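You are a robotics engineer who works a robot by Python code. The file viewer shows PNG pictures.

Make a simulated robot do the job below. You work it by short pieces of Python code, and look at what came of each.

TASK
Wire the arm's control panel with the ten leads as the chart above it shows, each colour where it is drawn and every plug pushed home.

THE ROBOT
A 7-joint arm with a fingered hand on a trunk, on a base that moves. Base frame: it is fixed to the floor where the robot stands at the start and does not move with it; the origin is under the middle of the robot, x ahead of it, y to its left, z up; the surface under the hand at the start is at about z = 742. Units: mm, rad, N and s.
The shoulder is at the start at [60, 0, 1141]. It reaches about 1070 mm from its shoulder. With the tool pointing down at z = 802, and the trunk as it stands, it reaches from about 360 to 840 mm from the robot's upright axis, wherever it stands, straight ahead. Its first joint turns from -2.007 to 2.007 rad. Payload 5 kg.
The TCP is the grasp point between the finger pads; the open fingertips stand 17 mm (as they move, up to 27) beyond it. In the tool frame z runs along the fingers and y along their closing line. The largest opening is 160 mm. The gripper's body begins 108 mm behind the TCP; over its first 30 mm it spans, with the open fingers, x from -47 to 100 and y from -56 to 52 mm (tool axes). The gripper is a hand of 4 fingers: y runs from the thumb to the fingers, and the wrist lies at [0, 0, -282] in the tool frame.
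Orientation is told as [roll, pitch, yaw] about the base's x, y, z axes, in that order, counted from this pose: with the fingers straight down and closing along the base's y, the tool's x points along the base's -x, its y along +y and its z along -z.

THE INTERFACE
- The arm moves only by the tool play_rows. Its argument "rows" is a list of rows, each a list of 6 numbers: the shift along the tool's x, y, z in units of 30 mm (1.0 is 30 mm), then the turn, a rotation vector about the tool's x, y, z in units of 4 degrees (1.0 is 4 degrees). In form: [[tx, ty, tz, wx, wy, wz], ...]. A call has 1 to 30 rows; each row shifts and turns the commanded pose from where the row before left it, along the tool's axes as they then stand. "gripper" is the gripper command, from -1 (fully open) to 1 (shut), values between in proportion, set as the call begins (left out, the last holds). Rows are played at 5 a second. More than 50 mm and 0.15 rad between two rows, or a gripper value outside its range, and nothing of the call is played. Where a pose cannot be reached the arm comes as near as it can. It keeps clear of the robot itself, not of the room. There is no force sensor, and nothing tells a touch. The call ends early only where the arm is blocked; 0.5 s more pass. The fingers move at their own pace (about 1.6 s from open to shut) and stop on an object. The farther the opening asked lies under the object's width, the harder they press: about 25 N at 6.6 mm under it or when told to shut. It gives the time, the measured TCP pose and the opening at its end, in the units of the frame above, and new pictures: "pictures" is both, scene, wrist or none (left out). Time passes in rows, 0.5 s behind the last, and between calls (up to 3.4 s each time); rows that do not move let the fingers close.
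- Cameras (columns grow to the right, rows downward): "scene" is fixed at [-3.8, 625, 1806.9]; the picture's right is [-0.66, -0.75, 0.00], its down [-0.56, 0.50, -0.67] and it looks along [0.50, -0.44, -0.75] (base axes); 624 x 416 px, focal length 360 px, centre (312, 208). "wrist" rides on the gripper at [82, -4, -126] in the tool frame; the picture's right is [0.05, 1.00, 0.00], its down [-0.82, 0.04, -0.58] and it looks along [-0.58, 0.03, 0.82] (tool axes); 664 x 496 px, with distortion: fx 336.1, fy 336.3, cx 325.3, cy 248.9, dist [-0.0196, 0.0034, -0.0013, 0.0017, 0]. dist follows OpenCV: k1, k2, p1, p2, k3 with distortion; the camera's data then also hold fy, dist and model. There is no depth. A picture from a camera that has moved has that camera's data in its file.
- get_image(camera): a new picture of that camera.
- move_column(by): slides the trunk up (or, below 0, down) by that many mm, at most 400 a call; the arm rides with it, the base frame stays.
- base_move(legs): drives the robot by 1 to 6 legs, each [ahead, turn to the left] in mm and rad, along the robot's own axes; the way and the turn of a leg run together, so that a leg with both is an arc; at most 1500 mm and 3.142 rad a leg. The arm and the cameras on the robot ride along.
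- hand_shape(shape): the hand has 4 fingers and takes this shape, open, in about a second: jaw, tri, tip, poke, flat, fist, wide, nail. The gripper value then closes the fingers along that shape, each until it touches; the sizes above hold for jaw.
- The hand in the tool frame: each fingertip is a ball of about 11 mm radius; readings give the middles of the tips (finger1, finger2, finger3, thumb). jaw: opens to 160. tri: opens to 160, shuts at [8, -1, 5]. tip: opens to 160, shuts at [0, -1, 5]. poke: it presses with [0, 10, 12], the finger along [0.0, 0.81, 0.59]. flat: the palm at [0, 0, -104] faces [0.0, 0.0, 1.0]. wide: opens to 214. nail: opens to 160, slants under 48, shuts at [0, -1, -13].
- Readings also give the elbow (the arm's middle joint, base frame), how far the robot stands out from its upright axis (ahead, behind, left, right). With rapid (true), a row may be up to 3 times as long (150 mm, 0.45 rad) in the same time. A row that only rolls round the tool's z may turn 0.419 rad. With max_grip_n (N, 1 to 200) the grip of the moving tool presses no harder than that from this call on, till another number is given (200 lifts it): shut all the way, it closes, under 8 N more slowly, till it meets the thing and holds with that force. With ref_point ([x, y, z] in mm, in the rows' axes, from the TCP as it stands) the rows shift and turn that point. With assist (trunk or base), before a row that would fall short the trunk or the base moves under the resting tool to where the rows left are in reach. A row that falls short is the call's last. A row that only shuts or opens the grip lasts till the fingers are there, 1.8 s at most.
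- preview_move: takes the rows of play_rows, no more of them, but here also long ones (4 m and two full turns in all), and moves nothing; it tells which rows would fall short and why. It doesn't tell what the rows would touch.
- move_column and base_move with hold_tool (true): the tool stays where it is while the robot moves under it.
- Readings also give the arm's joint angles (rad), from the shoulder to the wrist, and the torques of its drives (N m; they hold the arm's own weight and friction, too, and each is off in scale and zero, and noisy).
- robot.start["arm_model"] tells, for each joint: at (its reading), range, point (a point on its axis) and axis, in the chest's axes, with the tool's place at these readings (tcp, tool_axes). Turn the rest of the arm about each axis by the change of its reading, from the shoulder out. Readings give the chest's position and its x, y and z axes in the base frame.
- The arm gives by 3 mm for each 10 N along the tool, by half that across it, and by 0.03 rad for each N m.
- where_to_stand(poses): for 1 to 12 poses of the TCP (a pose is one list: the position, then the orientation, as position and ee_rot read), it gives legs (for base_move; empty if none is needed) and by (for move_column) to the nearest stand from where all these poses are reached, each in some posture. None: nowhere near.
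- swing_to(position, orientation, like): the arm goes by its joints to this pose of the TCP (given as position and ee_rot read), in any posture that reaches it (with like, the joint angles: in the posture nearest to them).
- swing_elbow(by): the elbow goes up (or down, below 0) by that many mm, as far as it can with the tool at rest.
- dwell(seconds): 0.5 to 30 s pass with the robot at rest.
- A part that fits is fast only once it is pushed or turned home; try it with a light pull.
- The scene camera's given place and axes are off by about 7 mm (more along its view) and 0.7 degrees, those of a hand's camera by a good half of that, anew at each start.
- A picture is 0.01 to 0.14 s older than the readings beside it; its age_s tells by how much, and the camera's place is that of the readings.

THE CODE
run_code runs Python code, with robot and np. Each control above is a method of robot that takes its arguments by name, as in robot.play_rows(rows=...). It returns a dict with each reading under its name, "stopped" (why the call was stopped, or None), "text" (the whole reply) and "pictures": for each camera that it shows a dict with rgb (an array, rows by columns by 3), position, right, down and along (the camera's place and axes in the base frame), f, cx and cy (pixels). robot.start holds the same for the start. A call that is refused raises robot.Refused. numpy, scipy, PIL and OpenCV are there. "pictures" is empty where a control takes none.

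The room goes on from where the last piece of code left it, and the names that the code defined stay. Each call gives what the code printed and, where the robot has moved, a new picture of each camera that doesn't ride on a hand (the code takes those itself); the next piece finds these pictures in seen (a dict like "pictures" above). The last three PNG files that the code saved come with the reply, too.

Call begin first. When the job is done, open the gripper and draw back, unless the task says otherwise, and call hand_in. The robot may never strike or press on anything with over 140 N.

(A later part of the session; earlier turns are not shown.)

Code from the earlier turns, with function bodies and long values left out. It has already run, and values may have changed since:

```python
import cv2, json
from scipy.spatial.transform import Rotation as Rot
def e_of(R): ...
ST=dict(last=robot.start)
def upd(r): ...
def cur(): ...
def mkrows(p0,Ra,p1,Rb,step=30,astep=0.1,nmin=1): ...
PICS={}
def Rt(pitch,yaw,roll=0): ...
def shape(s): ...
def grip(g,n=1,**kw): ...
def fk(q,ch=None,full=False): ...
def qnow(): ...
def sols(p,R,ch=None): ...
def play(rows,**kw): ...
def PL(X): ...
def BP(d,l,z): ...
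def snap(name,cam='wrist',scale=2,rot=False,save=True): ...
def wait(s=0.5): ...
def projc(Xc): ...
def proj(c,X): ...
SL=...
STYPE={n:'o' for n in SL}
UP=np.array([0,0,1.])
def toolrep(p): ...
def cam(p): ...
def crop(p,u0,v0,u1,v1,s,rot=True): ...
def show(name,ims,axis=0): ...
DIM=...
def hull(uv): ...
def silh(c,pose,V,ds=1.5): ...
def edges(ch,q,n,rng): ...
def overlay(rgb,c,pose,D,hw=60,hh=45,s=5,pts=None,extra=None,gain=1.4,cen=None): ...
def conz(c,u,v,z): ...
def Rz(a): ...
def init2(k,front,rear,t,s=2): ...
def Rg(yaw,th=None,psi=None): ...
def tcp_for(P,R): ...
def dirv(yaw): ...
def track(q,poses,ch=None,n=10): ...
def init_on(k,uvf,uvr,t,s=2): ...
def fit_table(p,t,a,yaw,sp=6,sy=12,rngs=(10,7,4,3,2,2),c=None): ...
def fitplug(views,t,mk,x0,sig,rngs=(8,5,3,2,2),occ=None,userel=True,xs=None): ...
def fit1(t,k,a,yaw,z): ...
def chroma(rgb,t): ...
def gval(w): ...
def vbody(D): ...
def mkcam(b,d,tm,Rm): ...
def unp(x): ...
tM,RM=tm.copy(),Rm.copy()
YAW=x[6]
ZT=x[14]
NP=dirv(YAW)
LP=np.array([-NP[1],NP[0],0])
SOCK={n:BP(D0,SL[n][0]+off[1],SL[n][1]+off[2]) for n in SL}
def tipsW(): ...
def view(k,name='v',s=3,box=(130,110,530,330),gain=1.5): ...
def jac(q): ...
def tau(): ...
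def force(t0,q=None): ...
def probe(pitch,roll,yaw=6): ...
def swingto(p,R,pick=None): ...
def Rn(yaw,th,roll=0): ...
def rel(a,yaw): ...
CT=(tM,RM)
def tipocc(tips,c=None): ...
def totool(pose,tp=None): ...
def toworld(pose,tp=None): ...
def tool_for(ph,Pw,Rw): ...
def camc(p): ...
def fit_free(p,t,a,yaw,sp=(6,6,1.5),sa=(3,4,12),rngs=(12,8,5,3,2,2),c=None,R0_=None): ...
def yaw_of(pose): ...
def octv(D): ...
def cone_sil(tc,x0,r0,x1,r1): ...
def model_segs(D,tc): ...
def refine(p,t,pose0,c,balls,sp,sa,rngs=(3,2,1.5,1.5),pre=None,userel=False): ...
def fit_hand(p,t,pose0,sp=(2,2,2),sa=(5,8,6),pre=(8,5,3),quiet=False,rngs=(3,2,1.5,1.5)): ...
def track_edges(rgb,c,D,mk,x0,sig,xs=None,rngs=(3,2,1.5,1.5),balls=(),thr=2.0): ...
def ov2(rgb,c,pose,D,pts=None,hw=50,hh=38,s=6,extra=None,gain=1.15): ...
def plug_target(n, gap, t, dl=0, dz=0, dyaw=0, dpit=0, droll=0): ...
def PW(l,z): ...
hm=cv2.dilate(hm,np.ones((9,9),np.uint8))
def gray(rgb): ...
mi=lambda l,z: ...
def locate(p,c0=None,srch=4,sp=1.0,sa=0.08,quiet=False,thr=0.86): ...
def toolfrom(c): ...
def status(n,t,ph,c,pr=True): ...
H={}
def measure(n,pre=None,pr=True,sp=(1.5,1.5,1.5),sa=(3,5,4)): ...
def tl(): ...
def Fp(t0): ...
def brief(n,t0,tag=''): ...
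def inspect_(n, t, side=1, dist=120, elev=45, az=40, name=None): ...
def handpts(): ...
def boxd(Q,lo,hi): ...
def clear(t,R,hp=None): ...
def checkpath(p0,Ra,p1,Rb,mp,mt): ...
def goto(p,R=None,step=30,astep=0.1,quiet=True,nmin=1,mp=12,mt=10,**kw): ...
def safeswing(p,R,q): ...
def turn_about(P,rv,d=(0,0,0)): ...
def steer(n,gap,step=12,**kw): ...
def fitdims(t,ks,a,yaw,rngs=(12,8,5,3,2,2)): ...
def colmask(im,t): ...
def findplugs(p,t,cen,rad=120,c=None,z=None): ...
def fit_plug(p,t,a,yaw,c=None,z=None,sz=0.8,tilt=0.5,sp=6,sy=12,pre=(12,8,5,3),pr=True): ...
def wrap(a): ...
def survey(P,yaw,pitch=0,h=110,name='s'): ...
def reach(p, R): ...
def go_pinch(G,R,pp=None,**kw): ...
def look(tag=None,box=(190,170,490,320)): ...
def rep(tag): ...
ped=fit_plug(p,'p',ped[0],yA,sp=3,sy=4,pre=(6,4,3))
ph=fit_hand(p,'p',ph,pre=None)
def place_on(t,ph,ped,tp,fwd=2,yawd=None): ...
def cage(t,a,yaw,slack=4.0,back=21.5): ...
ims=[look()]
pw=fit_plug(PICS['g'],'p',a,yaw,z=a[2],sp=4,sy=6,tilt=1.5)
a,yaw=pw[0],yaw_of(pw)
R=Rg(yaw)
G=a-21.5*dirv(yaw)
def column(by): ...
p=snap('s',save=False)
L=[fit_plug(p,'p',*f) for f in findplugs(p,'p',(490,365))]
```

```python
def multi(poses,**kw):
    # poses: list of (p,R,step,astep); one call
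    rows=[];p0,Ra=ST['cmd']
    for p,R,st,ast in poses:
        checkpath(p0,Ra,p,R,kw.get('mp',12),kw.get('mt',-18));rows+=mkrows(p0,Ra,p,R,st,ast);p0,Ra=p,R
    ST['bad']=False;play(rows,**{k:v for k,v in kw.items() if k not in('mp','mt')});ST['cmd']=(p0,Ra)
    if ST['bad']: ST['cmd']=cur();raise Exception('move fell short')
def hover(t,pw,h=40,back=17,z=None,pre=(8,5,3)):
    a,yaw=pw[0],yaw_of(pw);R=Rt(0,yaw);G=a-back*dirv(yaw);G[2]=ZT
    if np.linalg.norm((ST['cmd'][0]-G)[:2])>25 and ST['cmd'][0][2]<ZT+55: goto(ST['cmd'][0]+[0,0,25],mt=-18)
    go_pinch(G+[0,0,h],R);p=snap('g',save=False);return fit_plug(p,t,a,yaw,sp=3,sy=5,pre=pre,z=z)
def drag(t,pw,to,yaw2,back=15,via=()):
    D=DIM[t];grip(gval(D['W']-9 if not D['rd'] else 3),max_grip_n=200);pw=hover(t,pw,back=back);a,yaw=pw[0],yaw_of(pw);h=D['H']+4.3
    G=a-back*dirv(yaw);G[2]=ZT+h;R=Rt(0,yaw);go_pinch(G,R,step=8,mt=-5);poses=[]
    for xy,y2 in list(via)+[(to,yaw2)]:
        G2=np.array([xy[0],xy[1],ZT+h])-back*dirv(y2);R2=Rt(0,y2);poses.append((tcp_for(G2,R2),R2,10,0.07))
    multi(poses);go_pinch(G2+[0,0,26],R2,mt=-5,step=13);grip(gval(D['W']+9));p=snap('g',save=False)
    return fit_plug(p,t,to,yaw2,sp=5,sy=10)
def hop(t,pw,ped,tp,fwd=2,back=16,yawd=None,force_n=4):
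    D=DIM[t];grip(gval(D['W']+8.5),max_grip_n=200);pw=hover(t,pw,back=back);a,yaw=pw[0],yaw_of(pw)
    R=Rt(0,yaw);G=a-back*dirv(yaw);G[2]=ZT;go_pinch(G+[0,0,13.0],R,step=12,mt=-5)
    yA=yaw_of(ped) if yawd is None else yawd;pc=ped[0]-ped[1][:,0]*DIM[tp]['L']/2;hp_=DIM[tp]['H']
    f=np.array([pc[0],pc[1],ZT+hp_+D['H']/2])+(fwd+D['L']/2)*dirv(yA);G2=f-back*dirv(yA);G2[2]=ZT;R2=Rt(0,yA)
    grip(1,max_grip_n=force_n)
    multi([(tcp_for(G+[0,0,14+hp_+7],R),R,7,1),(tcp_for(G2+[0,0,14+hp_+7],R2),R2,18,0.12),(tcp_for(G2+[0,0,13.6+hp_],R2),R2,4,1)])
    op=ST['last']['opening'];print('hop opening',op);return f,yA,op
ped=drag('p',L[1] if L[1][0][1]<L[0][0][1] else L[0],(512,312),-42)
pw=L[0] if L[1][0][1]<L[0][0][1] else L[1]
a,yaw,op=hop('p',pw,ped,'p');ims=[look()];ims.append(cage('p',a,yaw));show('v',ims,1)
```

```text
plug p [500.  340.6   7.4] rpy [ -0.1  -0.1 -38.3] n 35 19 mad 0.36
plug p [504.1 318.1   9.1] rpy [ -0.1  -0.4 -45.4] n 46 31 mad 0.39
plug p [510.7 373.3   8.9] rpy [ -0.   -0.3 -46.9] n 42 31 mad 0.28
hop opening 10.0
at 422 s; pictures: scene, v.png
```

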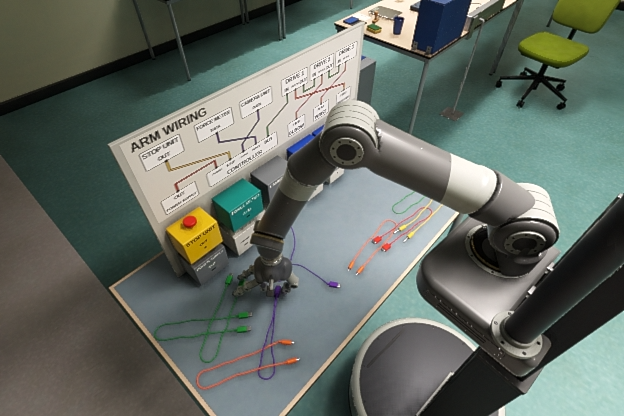

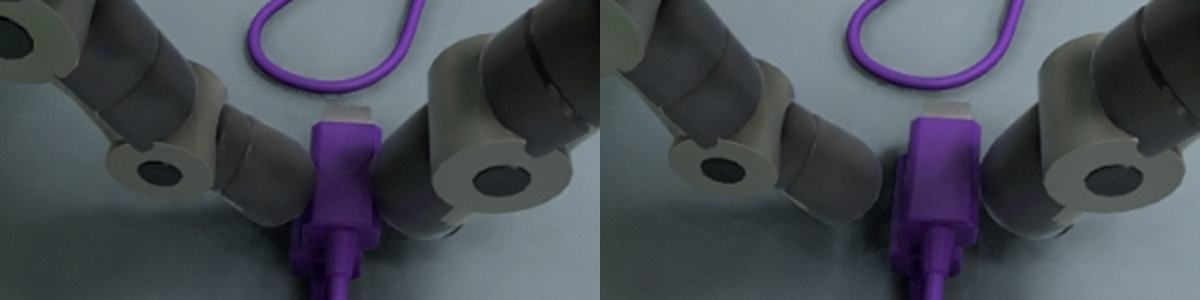

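```python
def lean(t,a,yaw,back=21.5,tp='p'):
    D=DIM[t];zc=ZT+DIM[tp]['H']+D['H']/2;grip(gval(D['W']+7))
    pw=fit_plug(snap('g',save=False),t,a,yaw,z=zc,sp=4,sy=6,tilt=1.5,sz=1.5);a,yaw=pw[0],yaw_of(pw)
    R=Rg(yaw);G=a-back*dirv(yaw);G[2]=zc+0.5
    go_pinch(G+[0,0,3],R,step=5,astep=0.09,mt=-3)
    for i in range(3):
        p=snap('g',save=False);pw=fit_plug(p,t,a,yaw,z=a[2],sp=2,sy=2,tilt=1.2,sz=1.5,pre=(6,4) if i==0 else None);a=pw[0]
        ph=totool(pw,ST['cmd']);T=(np.array(ST['last']['fingertips'])-ph[0])@ph[1];m=(T[1]+T[3])/2;e=np.array([-back,-1.0,0.3])-m
        print('tips',T[[1,3,2]].round(1).tolist())
        if abs(e[0])<1.5 and abs(e[1])<1.3 and abs(e[2])<1.0: break
        goto(ST['cmd'][0]+pw[1]@e*(1 if i==0 else 0.7),mt=-3)
    return ph
ph=lean('p',a,yaw);ims=[look(),cv2.resize(ST['ov'],(600,456))[78:378]];show('v',ims,1)
```

```text
plug p [501.4 316.4  22.8] rpy [  0.6  -3.5 -47.1] n 42 32 mad 0.15
plug p [502.9 315.   17.9] rpy [ -0.1  -0.2 -47.2] n 37 29 mad 0.14
tips [[-23.6, 22.0, 4.1], [-21.6, -23.6, 2.2], [-27.5, 119.7, 49.1]]
plug p [502.8 315.4  18.2] rpy [ -0.3  -0.1 -47.4] n 37 28 mad 0.25
tips [[-22.2, 21.5, 1.0], [-20.0, -24.1, -1.0], [-26.6, 119.1, 46.2]]
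at 426 s; pictures: scene, v.png
```

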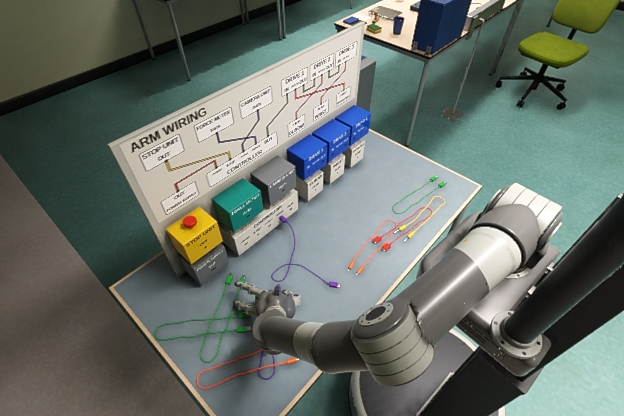

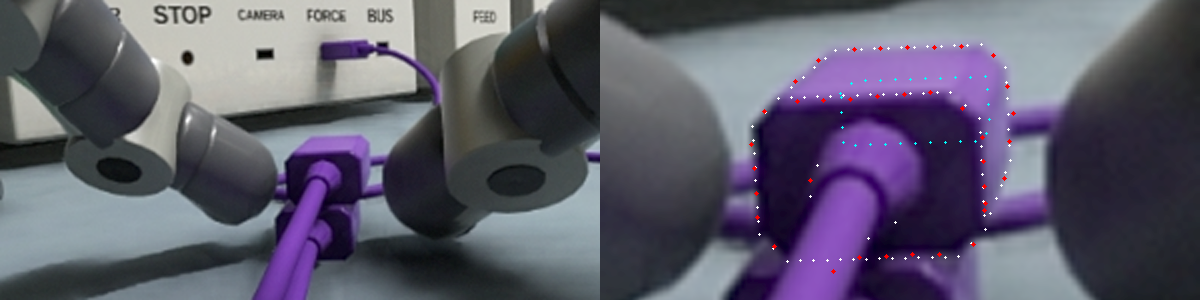

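```python
def take(t,ph,force_n=25):
    grip(1,max_grip_n=6);goto(ST['cmd'][0]+[0,0,20],step=7,mt=-15);grip(1,max_grip_n=force_n);goto(ST['cmd'][0]+[0,0,15],mt=-5)
    p=snap('g',save=False);print('opening',ST['last']['opening']);H.update(t=t,ph=fit_hand(p,t,ph,sp=(2,2,2)))
def carry(n,gap=45,hi=40,via=(),**kw):
    t1,R1=tool_for(H['ph'],*plug_target(n,gap+50,H['t'],dz=hi if SL[n][1]<850 else 0,**kw));t2,R2=tool_for(H['ph'],*plug_target(n,gap,H['t'],**kw))
    t0_,R0_=ST['cmd'];up=np.r_[t0_[:2],max(t0_[2],ZT+85)];way=[(up,R0_)]+list(via)+[(t1,R1),(t2,R2)]
    rows=[];pa,Ra=t0_,R0_
    for pb,Rb in way+[(t2+(gap+DIM[H['t']]['tl']+8)*NP,R2)]: rows+=mkrows(pa,Ra,pb,Rb,110,0.3);pa,Ra=pb,Rb
    tx=robot.preview_move(rows=rows)['text'].split('\n')[0]
    if 'every row' not in tx: raise Exception(tx)
    for pb,Rb in way: goto(pb,Rb,step=20,astep=0.07)
    wait();print('q',qnow());return measure(n,pre=(6,4,3),sp=(2,2,2),sa=(5,8,6))
take('p',ph);carry('c_cam');show('v',[ST['ov']]);view('g','v2',1.6,(30,100,630,400),1.2)
```

```text
opening 12.1
hand d [ 3.3 -1.9  0.3  0.8 -1.   5.5] sd [1.  0.2 0.2 0.8 0.2 0.6] n 23 16 mad 0.22 tips [[-24.5, 17.5, 0.5], [-26.4, -15.7, 0.1], [-9.2, 107.8, 34.4]]
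q [-1.42  1.73 -0.99  2.05  0.04 -0.98  0.47]
hand d [-0.1  1.6  0.1  0.2  0.  -4.4] sd [0.8 0.1 0.1 0.7 0.2 0.7] n 21 18 mad 0.03 tips [[-25.6, 15.6, 0.3], [-25.0, -17.6, 0.0], [-17.5, 106.7, 33.9]]
nloc 19 tip rel socket (in,left,up) [-45.25  -1.64   0.98] roll,pitch,yaw [-0.1 -0.1 -4.6]
at 435 s; pictures: scene, v.png, v2.png
```

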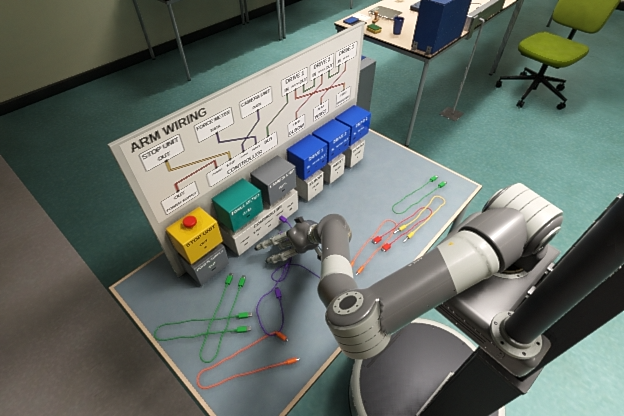

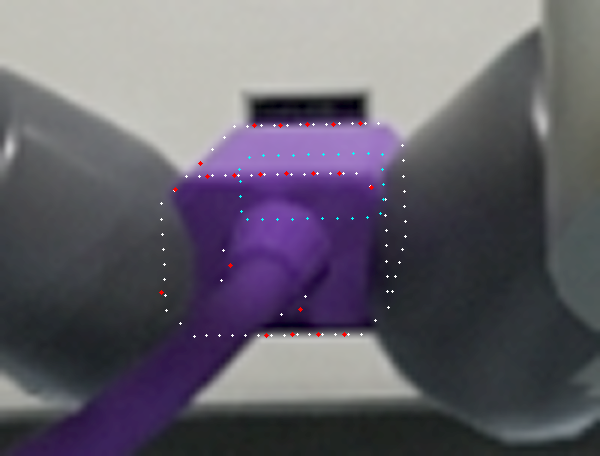

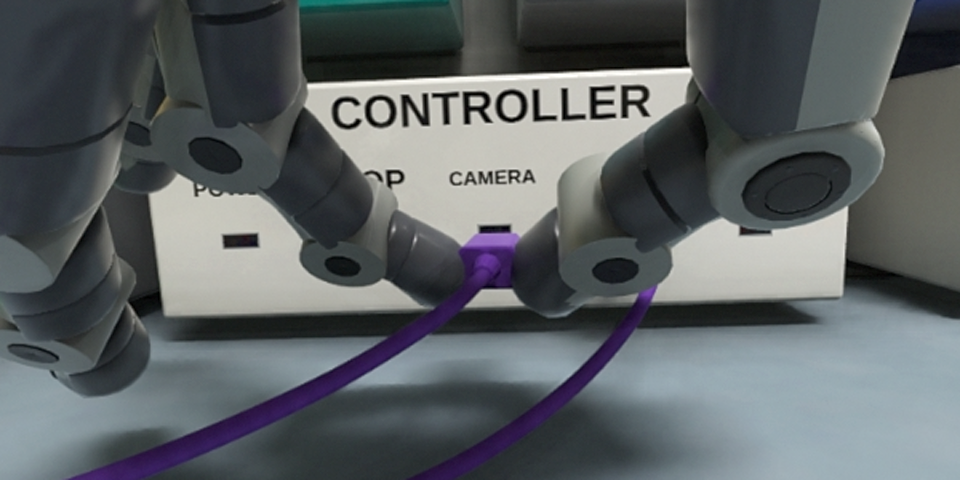

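```python
def insert(n,fmax=20,dl=0,dz=0,first=True,dyaw=0,droll=0,verbose=True):
    t=H['t'];tl=DIM[t]['tl'];aim=np.array([0,dl,dz])
    if first:
        steer(n,16,dl=dl,dz=dz,dyaw=dyaw,droll=droll);e,ang=measure(n,pr=False)
        steer(n,8,dl=dl,dz=dz,dyaw=dyaw,droll=droll)
    t0=tau();ST['t0']=t0;e,ang,F,lag=brief(n,t0,'s');lag0=lag[0];hist=[e]
    for i in range(45):
        if e[0]<0.5:
            err=(e-aim)*[0,1,1];far=np.linalg.norm(err)
            d=-0.55*err+[2.0 if (e[0]<-3.6 or far<0.7) else 0,0,0]
            if e[0]>-3.6 and far>=0.7 and i>12: d[0]=1.0
        else: d=np.array([2.2 if tl<20 or e[0]<4 or e[0]>tl-6 else 4,0,0])
        goto(ST['cmd'][0]+BP(*d),mp=-25);e,ang,F,lag=brief(n,t0,i);hist.append(e)
        if e[0]<2.0 and (F[0]<-9 or lag[0]-lag0<-4.5): print('JAM at the mouth');goto(ST['cmd'][0]+BP(lag[0]-lag0-5,0,0),mp=-25);return False
        if F[0]<-fmax or lag[0]-lag0<-11: break
        if abs(ang[1])>7: print('plug pitching');return False
    ST['lag']=lag[0]-lag0;return e[0]
def release(n,w=None):
    t=H['t'];goto(ST['cmd'][0]+BP(min(0,ST.get('lag',0))+1,0,0),mp=-25);grip(gval(DIM[t]['W']+7 if w is None else w),max_grip_n=200)
    R=ST['cmd'][1];goto(ST['cmd'][0]-R[:,2]*22,mp=-25,step=11);p=snap('i',save=False);c=locate(p,quiet=True)
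    T=toolfrom(c)[0]+np.array(p['tips'])@toolfrom(c)[1].T
    pose,x,info=refine(p,t,plug_target(n,-DIM[t]['tl'],t),c,[(T[1],11.3),(T[3],13.3)],(3,0.4,0.4),(1,2,2),pre=(5,3))
    print('seated d',x.round(1),'sd %.1f'%info['sd'][0],info['n'],info['nin']);goto(ST['cmd'][0]-R[:,2]*45,mp=-25);goto(ST['cmd'][0]+BP(-50,0,10),mp=0)
insert('c_cam');view('g','v',2,(130,150,530,330),1.2)
```

```text
s tip [-8.4  0.1  0.1] ang [-0.4  0.2 -0.3] F [ 0.  0. -0.] lag [-0.6 -1.1  0.7] grip x -24.5 -24.3 z -0.0 f3 -15.5 op 12.2 n 16
0 tip [-6.1  0.6 -0.4] ang [-0.5  0.2 -0.4] F [-0. -0. -0.] lag [-0.2 -0.5  0.2] grip x -24.4 -24.2 z -0.0 f3 -15.4 op 12.2 n 16
1 tip [-4.6  0.5 -0.7] ang [-0.5  0.2 -0.8] F [-0. -0. -0.] lag [-0.8 -0.1 -0.3] grip x -24.6 -24.1 z -0.0 f3 -16.3 op 12.2 n 16
2 tip [-2.5  0.1 -0.7] ang [-0.5  0.2 -0.6] F [-0. -0. -0.] lag [-0.6 -0.2 -0.7] grip x -24.4 -24.0 z -0.0 f3 -15.8 op 12.2 n 15
3 tip [-2.4  0.4 -0. ] ang [-0.4  0.2 -0.5] F [-1. -0.  1.] lag [-0.5  0.1 -0.4] grip x -24.4 -24.1 z -0.0 f3 -15.6 op 12.2 n 15
4 tip [-0.1  0.1  0.3] ang [-0.4  0.2 -0.3] F [ 0. -0. -0.] lag [-0.2 -0.1 -0. ] grip x -24.3 -24.1 z -0.0 f3 -15.3 op 12.2 n 14
5 tip [ 1.3 -0.4 -0. ] ang [-0.8  0.3 -0.9] F [-1. -0. -1.] lag [-0.6 -0.3 -0.3] grip x -24.4 -23.8 z -0.1 f3 -16.2 op 12.2 n 14
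6 tip [2.5 0.2 0.1] ang [-1.1 -0.5 -0.4] F [-2. -0. -2.] lag [-1.   0.   0.2] grip x -23.7 -23.5 z -0.2 f3 -15.2 op 12.4 n 15
7 tip [3.2 0.3 0. ] ang [-0.8 -0.2 -0.3] F [-5.  0. -1.] lag [-2.5 -0.1 -0.1] grip x -23.6 -23.3 z -0.2 f3 -14.8 op 12.4 n 15
8 tip [ 4.7 -0.1  0. ] ang [-1.1  0.3 -0.9] F [-6.  0. -2.] lag [-3.1 -0.1 -0.4] grip x -23.7 -23.1 z -0.2 f3 -15.7 op 12.4 n 15
9 tip [6.  0.8 0.1] ang [-0.9  0.7  0.7] F [-13.   1.   1.] lag [-4.1 -0.2 -0.5] grip x -23.4 -23.6 z 0.0 f3 -12.5 op 12.5 n 15
10 tip [ 9.   0.7 -0. ] ang [-0.7  0.2  0.6] F [-9.  0.  0.] lag [-3.3 -0.  -0.3] grip x -23.6 -23.7 z 0.0 f3 -13.0 op 12.5 n 15
11 tip [10.   1.1  0.1] ang [-0.5  0.9  1.2] F [-12.  -1.  -1.] lag [-4.6 -0.  -0.6] grip x -23.2 -23.9 z -0.3 f3 -11.8 op 12.4 n 15
12 tip [10.5  0.8  0. ] ang [-0.3  1.1  0.6] F [-17.  -2.   0.] lag [-6.4 -0.2 -0.7] grip x -23.4 -23.9 z -0.3 f3 -12.8 op 12.5 n 15
13 tip [10.6  0.3 -0. ] ang [-0.6  1.2  0.7] F [-21.  -1.   0.] lag [-8.3 -0.3 -0.9] grip x -23.1 -23.6 z -0.4 f3 -12.3 op 12.9 n 15
at 447 s; pictures: scene, v.png
```

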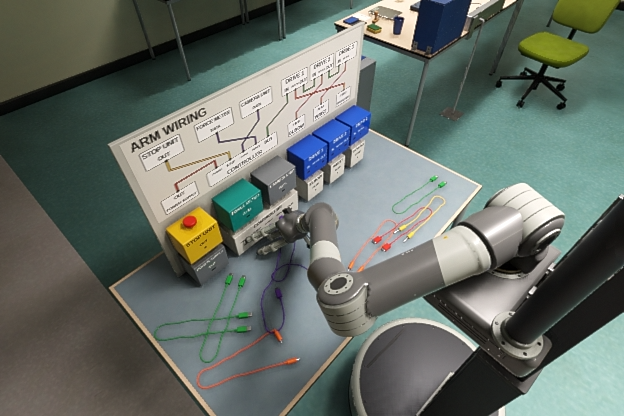

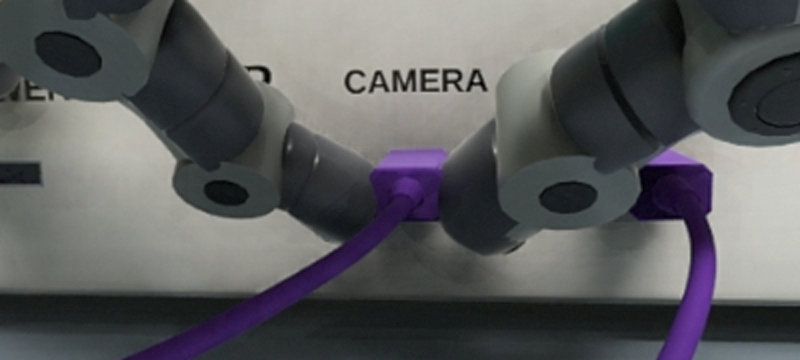

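```python
release('c_cam');o1=ST['ov']
R=Rt(25,YAW+30);tt=SOCK['c_force']+25*LP-14*NP-R@(tM+RM@np.array([0,-0.2,1])*250);print(PL(tt),clear(tt,R))
goto(tt,R);wait();p=snap('i',save=False);c=locate(p)
def seated(p,c,n,t=None,pre=(6,4,3)):
    t=STYPE[n];T=toolfrom(c)[0]+np.array(p['tips'])@toolfrom(c)[1].T
    pose,x,info=refine(p,t,plug_target(n,-DIM[t]['tl'],t),c,[(T[1],11.3),(T[3],13.3)],(3,0.3,0.3),(1,1.5,1.5),pre=pre,userel=True)
    print(n,'seated d',x.round(1),'sd %.1f'%info['sd'][0],info['n'],info['nin']);return x
seated(p,c,'c_cam');seated(p,c,'c_force')
m=proj(c,SOCK['c_force']+27*LP-14*NP).astype(int);show('v',[crop(p,m[0]-80,m[1]-35,m[0]+80,m[1]+35,7)[0][::-1,::-1]])
```

```text
seated d [-1.1 -0.   0.2 -0.7 -0.   0.5] sd 0.7 31 25
[650.41  57.92 879.32] (np.float64(35.77174075792334), np.float64(121.64889685336016), 13, 3)
locate n 33 33 mad 0.09 d [0.08 0.49 0.03] [0.11 0.11 0.02]
c_cam seated d [-0.1 -0.1 -0.1 -0.2 -0.   0. ] sd 0.3 33 28
c_force seated d [ 0.1 -0.1 -0.1  0.2  0.3  0.4] sd 0.3 35 28
at 454 s; pictures: scene, v.png
```

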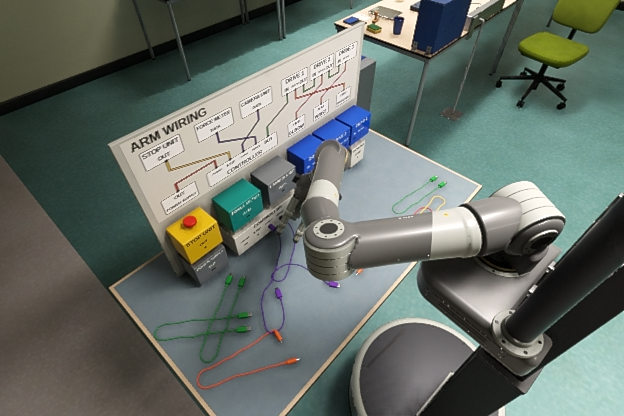

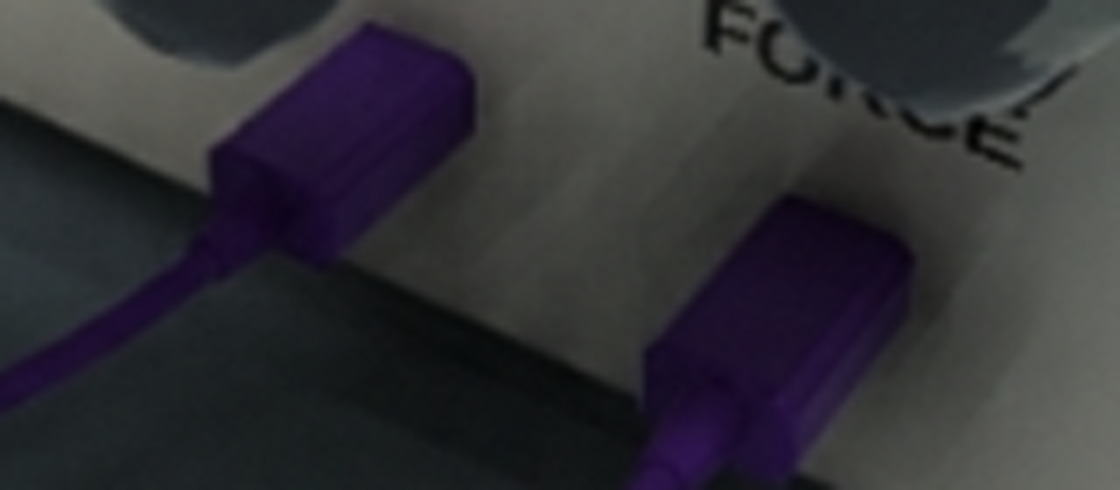

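```python
def topview(p,c,dr=(250,740),lr=(650,-670),res=1.0,z=None):
    d,l=np.meshgrid(np.arange(dr[1],dr[0],-res),np.arange(lr[0],lr[1],-res),indexing='ij');P=d[...,None]*NP+l[...,None]*LP+(ZT+4 if z is None else z)*UP;Pc=(P-c[0])@c[1]
    ok=(Pc[...,2]>30)&(np.abs(Pc[...,0])<1.1*Pc[...,2])&(np.abs(Pc[...,1])<0.85*Pc[...,2]);Pc=np.where(ok[...,None],Pc,[5,5,1.])
    uv=(projc(Pc) if 'dist' in p else Pc[...,:2]/Pc[...,2:]*p['f']+[p['cx'],p['cy']]).astype(np.float32)
    im=cv2.remap(p['rgb'],uv[...,0],uv[...,1],cv2.INTER_CUBIC);ok&=(uv[...,0]>1)&(uv[...,0]<p['rgb'].shape[1]-2)&(uv[...,1]>1)&(uv[...,1]<p['rgb'].shape[0]-2)
    return im,ok,uv,Pc
def grid(im,dr=(250,740),lr=(650,-670),res=1.0):
    im=np.ascontiguousarray(im)
    for l in range(-600,700,100):
        for d in range(300,800,100):
            u,v=int((lr[0]-l)/res),int((dr[1]-d)/res);cv2.drawMarker(im,(u,v),(255,255,255),cv2.MARKER_CROSS,6,1)
        cv2.putText(im,str(l),(int((lr[0]-l)/res)-15,im.shape[0]-4),0,0.42,(255,255,0),1)
    for d in range(300,800,100): cv2.putText(im,str(d),(2,int((dr[1]-d)/res)+4),0,0.42,(255,255,0),1)
    return im
MAPV=[]
def mapshot():
    wait();p=snap('m',save=False);MAPV.append(p)
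def drawmap(name='map',dr=(250,740),lr=(650,-670),res=1.0):
    best=None
    for p in MAPV:
        im,ok,uv,Pc=topview(p,cam(p),dr,lr,res);ok&=cv2.remap(hm,uv[...,0],uv[...,1],cv2.INTER_NEAREST)==0
        sc=np.where(ok,1/np.linalg.norm(Pc,axis=2),0)
        if best is None: best=sc;out=im*ok[...,None]
        else: m=sc>best;out[m]=im[m];best=np.maximum(best,sc)
    show(name,[grid((255*np.clip(out/255*1.25,0,1)**0.8).astype(np.uint8),dr,lr,res)])
def domap(ls=(400,100,-150,-400),d=470,z=1060):
    MAPV.clear();w=ST['last']['opening'];goto(np.r_[ST['cmd'][0][:2]-(NP*max(0,ST['cmd'][0]@NP-560))[:2],max(ST['cmd'][0][2],900)]);shape('wide')
    if abs(ST['cmd'][0]@LP-ls[0])>abs(ST['cmd'][0]@LP-ls[-1]): ls=ls[::-1]
    for i,l in enumerate(ls):
        R=Rt(-15,YAW+l/20);P=BP(d-abs(l)*0.1,l,z)
        (swingto if i==0 else reach)(P,R);mapshot()
    shape('tip');grip(gval(26));drawmap()
domap()
```

```text
like [-1.02  0.68 -0.21  1.52 -2.48 -1.43  2.26] clear panel 84 table 45
Traceback (most recent call last):
  File "code77", line 34, in <module>
    domap()
    ~~~~~^^
  File "code77", line 32, in domap
    (swingto if i==0 else reach)(P,R);mapshot()
    ~~~~~~~~~~~~~~~~~~~~~~~~~~~~^^^^^
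  File "code41", line 6, in swingto
    return safeswing(p,R,qs[0 if pick is None else pick])
  File "code64", line 35, in safeswing
    if C[:,0].min()<min(50,C[0,0]-3,C[-1,0]-3) or C[:,1].min()<min(60,C[0,1]-8,C[-1,1]-8): raise Exception('path unsafe')
                                                                                           ^^^^^^^^^^^^^^^^^^^^^^^^^^^^^^
Exception: path unsafe
at 457 s; pictures: scene
```

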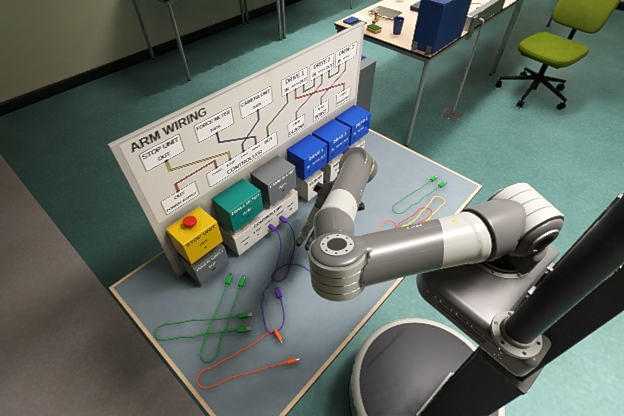

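```python
def swingclear(q):
    q0=qnow();hp=handpts();C=np.array([clear(*fk(q0+(q-q0)*s),hp) for s in np.linspace(0,1,25)])
    return not(C[:,0].min()<min(50,C[0,0]-3,C[-1,0]-3) or C[:,1].min()<min(60,C[0,1]-8,C[-1,1]-8))
def swingto(p,R,then=None,retry=True):
    qs=sols(p,R); q0=qnow()
    if not qs: raise Exception('no solution')
    def cost(q):
        c=0.5*np.abs(q-q0).sum()+2*abs(q[2])+3*max(0,abs(q[6])-2.4)+3*max(0,abs(q[4])-2.2)
        if then:
            tr=track(q,then)
            if not tr: return c+100
            c+=30*max(0,0.3-tr[0])+10*max(0,0.35-tr[1])+3*max(abs(x[2]) for x in tr[2])+20*max(0,max(x[1] for x in tr[2])-1.6)
        return c
    cs=[cost(q) for q in qs];o=np.argsort(cs)
    for i in o:
        if cs[i]>cs[o[0]]+4: break
        if swingclear(qs[i]):
            r=upd(robot.swing_to(position=[float(x) for x in p],orientation=[float(x) for x in e_of(R)],like=[float(x) for x in qs[i]]));ST['cmd']=(np.array(p,float),R.copy())
            if r['stopped']: ST['cmd']=cur();raise Exception(r['stopped'])
            print('swung',qnow(),'cost %.1f'%cs[i]);return r
    if not retry: raise Exception('no safe swing')
    goto(ST['cmd'][0]+BP(min(0,520-ST['cmd'][0]@NP),0,120));return swingto(p,R,then,retry=retry-1 if retry is not True else 1)
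domap()
```

```text
swung [-1.04  0.69 -0.25  1.51 -2.45 -1.45  2.24] cost 4.9
at 477 s; pictures: scene, map.png
```

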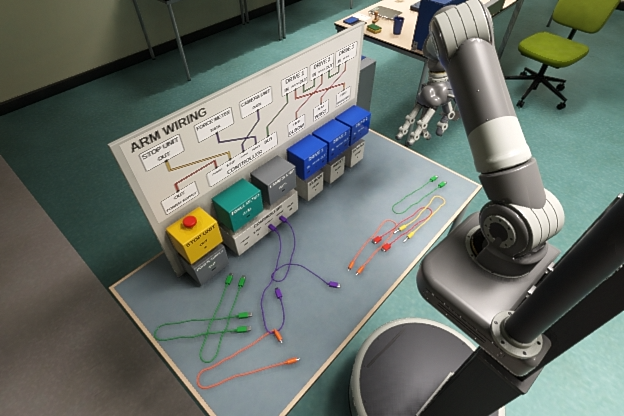

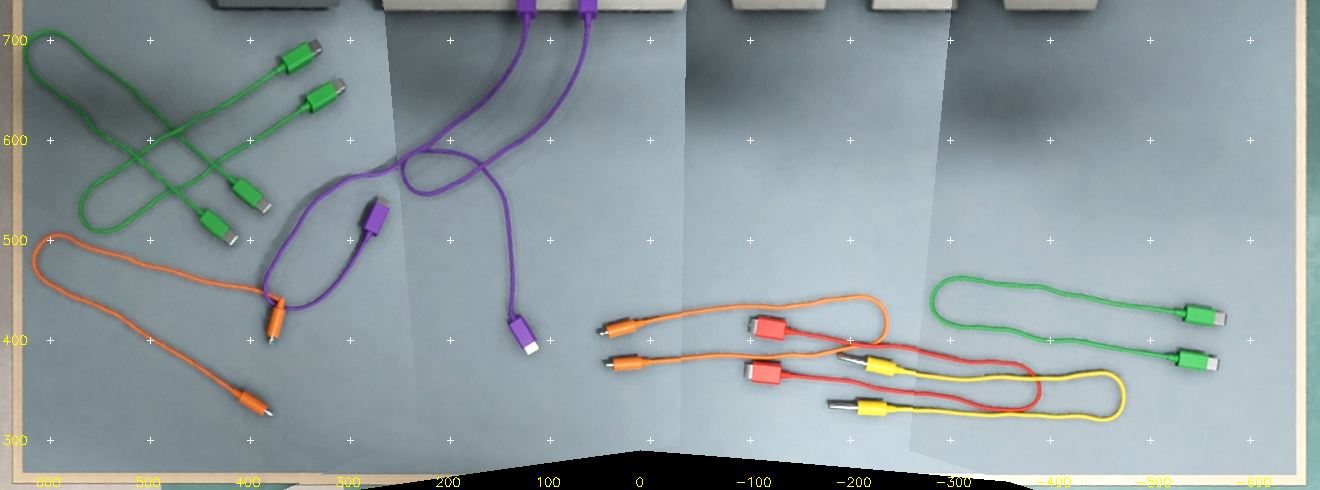

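```python
def ins_pose(n,gap=20,droll=0):
    Q=Rot.from_rotvec(NP*np.radians(droll)).as_matrix();R=Q@Rg(YAW);return tcp_for(SOCK[n]-(gap+31)*NP,R),R
def begin(t,dl,hd,tp,dlp,hdp,n,h=115,show_=True,droll=0):
    # dl: (depth,lateral) of the body's front, hd: heading relative to the panel normal
    a=BP(*dl,ZT);ap=BP(*dlp,ZT);y,yp=hd+YAW,hdp+YAW;mid=(a+ap)/2-14*dirv(y)
    if ST['last']['shape']!='tip': shape('tip')
    grip(gval(70),max_grip_n=200)
    Rl=Rg(yp);pl_=tcp_for(ap+[0,0,18]-21*dirv(yp),Rl);pi_,Ri=ins_pose(n,95,droll)
    then=[(a+[0,0,20],Rt(0,y)),(ap+[0,0,30],Rt(0,yp)),(pl_,Rl),(pl_+[0,0,60],Rl),(pi_+[0,0,30],Ri),ins_pose(n,-10,droll)]
    if ST['cmd'][0][2]<ZT+120: goto(np.r_[ST['cmd'][0][:2],ZT+130],mt=-18)
    swingto(*survey(mid,y,-8,h),then=then);wait();p=snap('s',save=False);c=cam(p);out=[];ims=[]
    for tt_,aa,yy in((t,a,y),(tp,ap,yp)):
        fs=[f for f in findplugs(p,tt_,aa,70,c) if np.linalg.norm((f[0]-aa)[:2])<22 and abs(wrap(f[1]-yy))<45]
        f=min(fs,key=lambda f:np.linalg.norm((f[0]-aa)[:2])) if fs else (aa,yy)
        out.append(fit_plug(p,tt_,*f,c=c));ims.append(cv2.resize(ST['ov'],(326,248),interpolation=cv2.INTER_AREA))
    if show_: show('v',[np.ascontiguousarray(p['rgb'][::-1,::-1]),np.vstack(ims)],1)
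    return out
pw,ped=begin('y',(332,-208),88,'r',(368,-102),85,'c_stop')
```

```text
swung [-0.03  0.72 -0.36  2.45 -1.19 -0.12 -2.19] cost 11.9
plug y [ 352.8 -171.2    7.6] rpy [ 0.  -0.  92.7] n 31 31 mad 0.20
plug r [377.5 -64.7   6.9] rpy [-0.  -0.6 89.6] n 32 28 mad 0.14
at 484 s; pictures: scene, v.png
```

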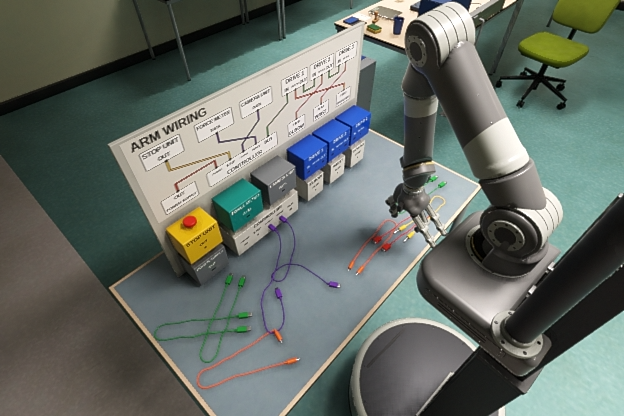

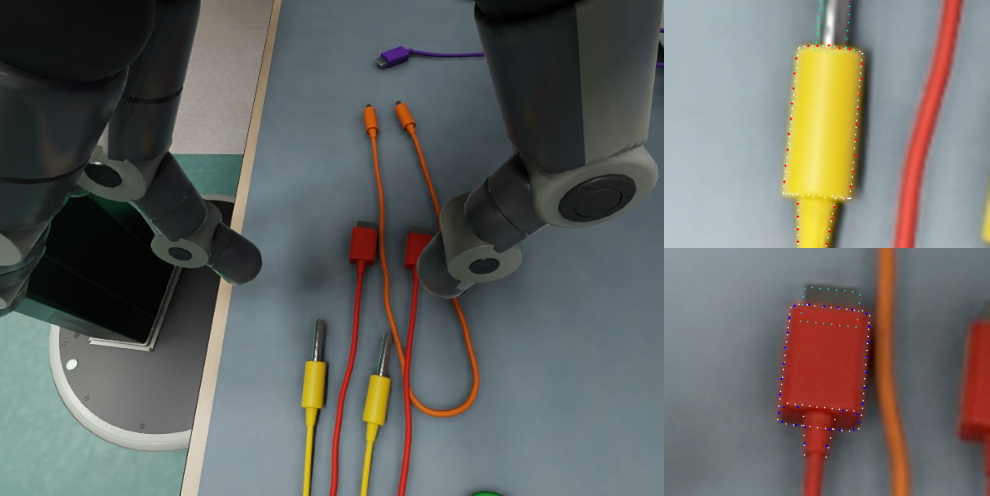

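```python
def drag(t,pw,to,yaw2,back=15,via=()):
    D=DIM[t];grip(gval(D['W']-9 if not D['rd'] else 1),max_grip_n=200);a,yaw=pw[0],yaw_of(pw);h=D['H']+(4.3 if not D['rd'] else 4.0)
    pw=hover(t,pw,back=back,h=45);a,yaw=pw[0],yaw_of(pw)
    G=a-back*dirv(yaw);G[2]=ZT+h;R=Rt(0,yaw);go_pinch(G,R,step=8,mt=-5);poses=[]
    for xy,y2 in list(via)+[(to,yaw2)]:
        G2=np.array([xy[0],xy[1],ZT+h])-back*dirv(y2);R2=Rt(0,y2);poses.append((tcp_for(G2,R2),R2,10,0.07))
    multi(poses);go_pinch(G2+[0,0,28],R2,mt=-5,step=14);grip(gval(D['W']+8.5));p=snap('g',save=False)
    fs=[f for f in findplugs(p,t,to,50,camc(p)) if np.linalg.norm((f[0]-to)[:2])<25 and abs(wrap(f[1]-yaw2))<40] if len(to)==3 else []
    return fit_plug(p,t,*(fs[0] if fs else(to,yaw2)),c=cam(p),sp=5,sy=10)
def hop(t,pw,ped,tp,fwd=2,back=16,yawd=None,force_n=4,lat=0):
    D=DIM[t];grip(gval(D['W']+8.5),max_grip_n=200);pw=hover(t,pw,back=back);a,yaw=pw[0],yaw_of(pw);p=PICS['g']
    bias=(toolrep(p)[0]-p['cmd'][0])*[1,1,0]
    R=Rt(0,yaw);G=a-back*dirv(yaw);G[2]=ZT;go_pinch(G+[0,0,13.0],R,step=12,mt=-5)
    yA=yaw_of(ped) if yawd is None else yawd;pc=ped[0]-ped[1][:,0]*DIM[tp]['L']/2-0.7*bias;hp_=DIM[tp]['H']
    f=np.array([pc[0],pc[1],ZT+hp_+D['H']/2])+(fwd+D['L']/2)*dirv(yA)+lat*dirv(yA+90);G2=f-back*dirv(yA);G2[2]=ZT;R2=Rt(0,yA)
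    grip(1,max_grip_n=force_n)
    multi([(tcp_for(G+[0,0,14+hp_+7],R),R,7,1),(tcp_for(G2+[0,0,14+hp_+7],R2),R2,20,0.12),(tcp_for(G2+[0,0,13.6+hp_],R2),R2,4,1)])
    op=ST['last']['opening'];print('hop opening',op,'bias',bias);return f,yA,op
pw=drag('y',pw,BP(320,-178,ZT),YAW+90)
a,yaw,op=hop('y',pw,ped,'r',fwd=-1);ims=[look()]
if op>3: ims.append(cage('y',a,yaw,slack=2.5))
show('v',ims,1)
```

```text
plug y [ 354.4 -170.1    7.2] rpy [-0.  -0.2 93.8] n 29 20 mad 0.23
plug y [ 317.7 -149.7    6.8] rpy [  0.    0.1 117.1] n 25 12 mad 0.60
plug y [ 319.5 -150.3    6.7] rpy [ -0.  -0. 118.] n 32 17 mad 0.44
hop opening 0.1 bias [-1.94 -1.17  0.  ]
at 499 s; pictures: scene, v.png
```

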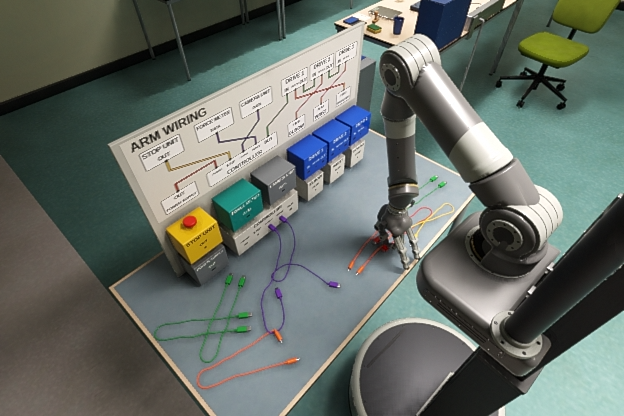

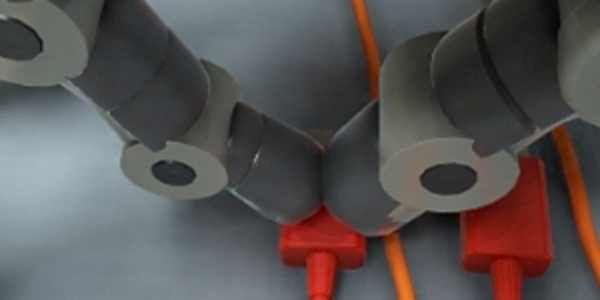

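```python
goto(ST['cmd'][0]+[0,0,40],mt=-5);grip(gval(70),max_grip_n=200)
goto(*survey(BP(320,-170,0),YAW+90,-8,110));wait();p=snap('s',rot=True,scale=1.3)
L=[fit_plug(p,'y',*f,c=cam(p)) for f in findplugs(p,'y',BP(320,-170,0))];print([PL(l[0]) for l in L])
```

```text
plug y [ 385.7 -173.3    7.1] rpy [ 0.  -0.1 75.5] n 34 33 mad 0.12
plug y [ 330.7 -171.7    7.3] rpy [ -0.   -0.  107.3] n 31 31 mad 0.18
[array([ 366.51, -210.79,  748.12]), array([ 311.95, -203.72,  748.37])]
at 503 s; pictures: scene, s.png
```

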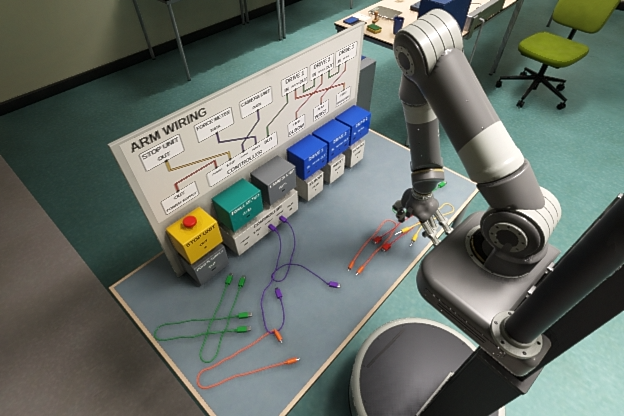

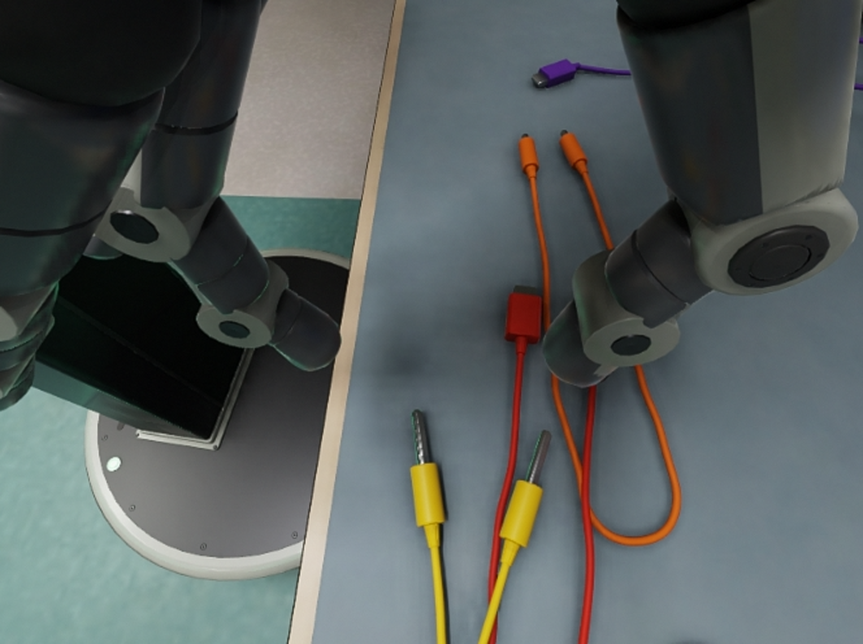

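```python
def fit_best(p,t,a,yaw,c=None,z=None,pr=True,**kw):
    c=camc(p) if c is None else c;a=np.array(a,float)
    pose=fit_plug(p,t,a,yaw,c=c,z=z,pr=False,**kw);best=(ST['info']['nin']-0.5*ST['info']['n'],pose,ST['info'],ST['ov'])
    if ST['info']['nin']<0.72*ST['info']['n'] or ST['info']['n']<20:
        st=[f for f in findplugs(p,t,a,50,c,z) if np.linalg.norm((f[0]-a)[:2])<32 and abs(wrap(f[1]-yaw))<50]
        st+=[(a+d*dirv(yaw),yaw) for d in(-16,-8,8)]
        for f in st:
            try: pose=fit_plug(p,t,*f,c=c,z=z,pr=False,**dict(kw,sp=5,sy=10,pre=(12,8,5,3)))
            except Exception: continue
            sc=ST['info']['nin']-0.5*ST['info']['n']
            if sc>best[0]+1: best=(sc,pose,ST['info'],ST['ov'])
    _,pose,info,ST['ov']=best;ST['info']=info
    if pr: print('plug',t,(PL(pose[0])-[0,0,ZT]).round(1),'hd %.1f'%wrap(yaw_of(pose)-YAW),'n',info['n'],info['nin'])
    if info['nin']<0.5*info['n']: show('bad',[ST['ov']]);view('g','bad2',2,gain=1.2);raise Exception('poor fit')
    return pose
def hover(t,pw,h=42,back=17,z=None,pre=(8,5,3)):
    a,yaw=pw[0],yaw_of(pw);R=Rt(0,yaw);G=a-back*dirv(yaw);G[2]=ZT
    if np.linalg.norm((ST['cmd'][0]-G)[:2])>25 and ST['cmd'][0][2]<ZT+55: goto(ST['cmd'][0]+[0,0,25],mt=-18)
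    go_pinch(G+[0,0,h]+6*dirv(yaw),R);p=snap('g',save=False);return fit_best(p,t,a,yaw,sp=3,sy=5,pre=pre,z=z)
pw=L[1];ped=fit_plug(p,'r',ped[0],yaw_of(ped),c=cam(p))
a,yaw,op=hop('y',pw,ped,'r',fwd=-1);ims=[look()]
if op>3: ims.append(cage('y',a,yaw,slack=2.5))
show('v',ims,1)
```

```text
plug r [377.3 -63.5   5.8] rpy [-0.3 -0.3 89.7] n 29 26 mad 0.20
plug y [ 315.  -205.2    9.2] hd 100.9 n 44 33
hop opening 6.8 bias [-1.89  0.44 -0.  ]
at 512 s; pictures: scene, v.png
```

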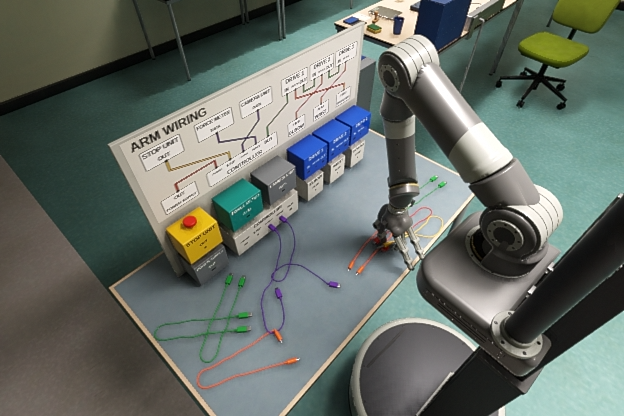

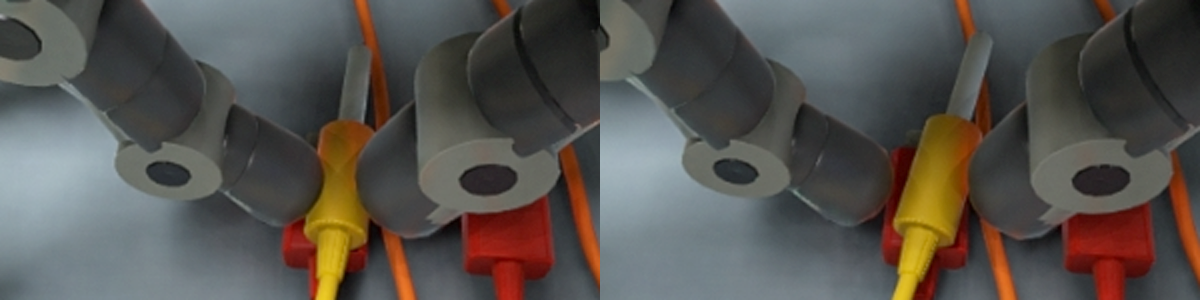

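```python
def lean(t,a,yaw,back=20.5,tp='p',slack=7,dz=0):
    D=DIM[t];zc=ZT+DIM[tp]['H']+D['H']/2
    if slack: grip(gval(D['W']+slack))
    pw=fit_best(snap('g',save=False),t,a,yaw,z=zc,sp=4,sy=10,tilt=1.5,sz=1.5);a,yaw=pw[0],yaw_of(pw)
    if a[2]<zc-5: raise Exception('plug not raised')
    a[2]=zc;R=Rg(yaw);G=a-back*dirv(yaw);G[2]=zc+0.5+dz
    go_pinch(G+[0,0,2.5],R,step=5,astep=0.09,mt=-3)
    for i in range(3):
        p=snap('g',save=False);pw=fit_plug(p,t,a,yaw,z=a[2],sp=2,sy=3,tilt=1.5,sz=1.5,pre=(8,6,4) if i==0 else (4,));a=pw[0];yaw=yaw_of(pw)
        ph=totool(pw,ST['cmd']);T=(np.array(ST['last']['fingertips'])-ph[0])@ph[1];m=(T[1]+T[3])/2;e=np.array([-back,-1.0,0.3+dz])-m
        print('tips',T[[1,3,2]].round(1).tolist())
        if (abs(e[0])<1.5 and abs(e[1])<1.3 and abs(e[2])<1.0) or i==2: break
        goto(ST['cmd'][0]+pw[1]@np.clip(e,-4,4)*(1 if i==0 else 0.7),mt=-3)
    show('v',[look(),cv2.resize(ST['ov'],(600,456))[78:378]],1);return ph
ph=lean('y',a,yaw-10,tp='r',slack=0)
```

```text
plug y [ 372.6 -113.6   25.3] hd 72.4 n 41 26
plug y [381.4 -76.5  18. ] rpy [ 0.1 -2.9 75.4] n 28 17 mad 0.34
tips [[-20.6, 18.2, 4.2], [-17.2, -22.0, 3.3], [-29.4, 120.4, 51.7]]
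plug y [379.6 -75.   15.8] rpy [ 0.1  3.9 78.8] n 29 14 mad 0.50
tips [[-22.3, 18.3, 0.3], [-21.1, -21.1, 0.0], [-30.6, 121.0, 46.8]]
at 515 s; pictures: scene, v.png
```

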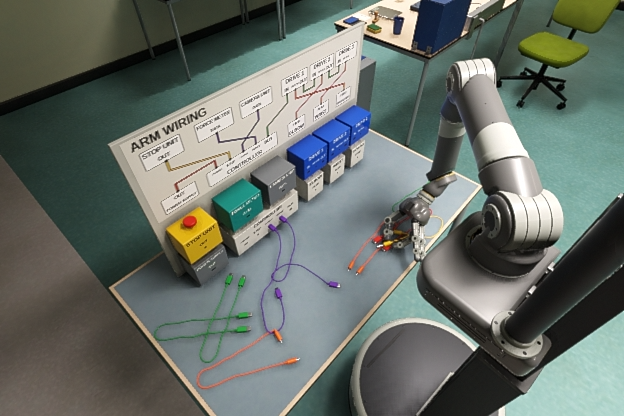

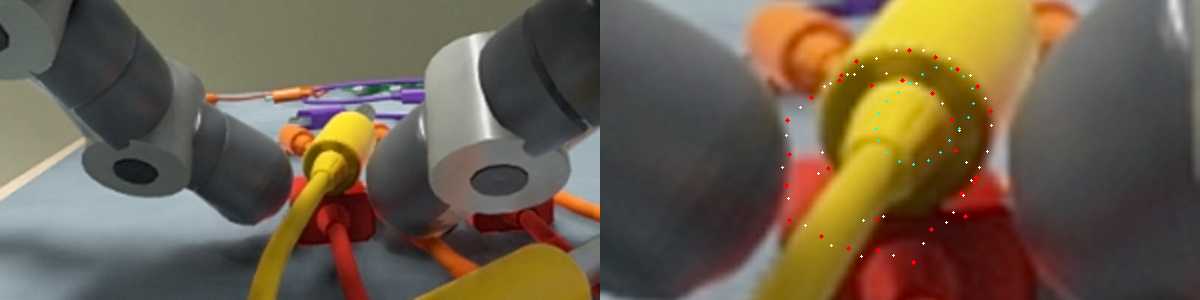

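```python
def fit_any(p,t,pose0,c,pits=(0,10,20,-10),yaws=(0,-12,12),shifts=((0,0,0),),sp=(3,3,3)):
    tp_,Rp=toolfrom(c);T=tp_+np.array(p['tips'])@Rp.T;best=None;D=DIM[t];cen=np.array([-D['L']*0.9,0,0])
    for sh in shifts:
      for pi in pits:
        for ya in yaws:
            Rr=pose0[1]@Rot.from_euler('zy',[ya,-pi],degrees=True).as_matrix();q=(pose0[0]+pose0[1]@(cen+sh)-Rr@cen,Rr)
            try: pose,x,info=refine(p,t,q,c,[(T[1],11.3),(T[3],13.3)],sp,(4,6,6),pre=(10,7,4))
            except Exception: continue
            sc=info['nin']-0.6*info['n']
            if best is None or sc>best[0]: best=(sc,pose,info,ST['ov'])
    _,pose,info,ST['ov']=best;ST['info']=info
    print('any',(PL(pose[0])-[0,0,ZT]).round(1),'rpy',(Rot.from_matrix(pose[1]).as_euler('xyz',degrees=True)*[1,-1,1]).round(1),info['n'],info['nin'],'tips',((T[[1,3]]-pose[0])@pose[1]).round(1).tolist());return pose
p=PICS['g'];pw=fit_any(p,'y',(np.array([381.4,-76.5,ZT+19]),Rz(76)),camc(p),pits=(5,12,20),yaws=(0,-10));show('v',[ST['ov']])
```

```text
any [ 375.1 -111.6   23.1] rpy [ 0.1  6.4 73.8] 25 20 tips [[-26.7, 20.5, -2.5], [-22.2, -18.7, -3.4]]
at 515 s; pictures: v.png
```

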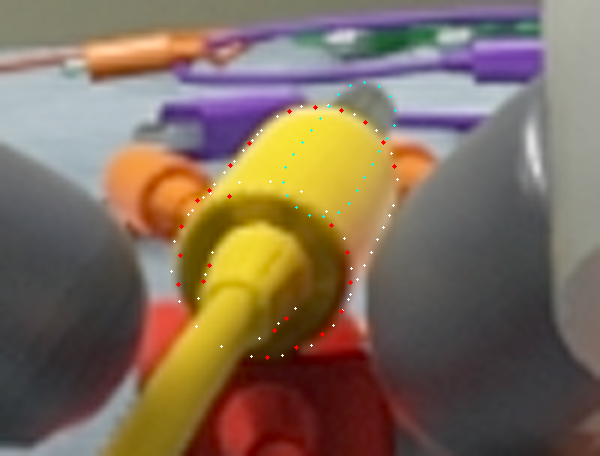

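```python
goto(ST['cmd'][0]+pw[1]@np.array([2.0,-1.0,2.8]),mt=-3)
p=snap('g',save=False);pw=fit_any(p,'y',pw,camc(p),pits=(0,),yaws=(0,));ph=totool(pw,ST['cmd'])
take('y',ph);o1=ST['ov'];H['ph']=fit_any(PICS['g'],'y',H['ph'],CT,pits=(0,-8),yaws=(0,8));show('v',[o1,ST['ov']],1)
```

```text
any [ 376.4 -109.3   24.2] rpy [ 0.   8.6 74.2] 28 20 tips [[-27.3, 20.0, 0.6], [-23.1, -19.2, -0.5]]
opening 9.3
hand d [ 2.7 -0.9  0.9 -0.   0.8 -7.4] sd [1.4 0.3 0.4 0.1 0.3 0.6] n 15 12 mad 0.15 tips [[-32.2, 12.5, 1.3], [-25.8, -14.2, -1.4], [-32.0, 94.6, 29.4]]
any [ -23.5   -6.3 -718.6] rpy [ 162.    35.8 -160. ] 14 13 tips [[-33.6, 12.0, 1.6], [-27.1, -14.7, -0.8]]
at 520 s; pictures: scene, v.png
```

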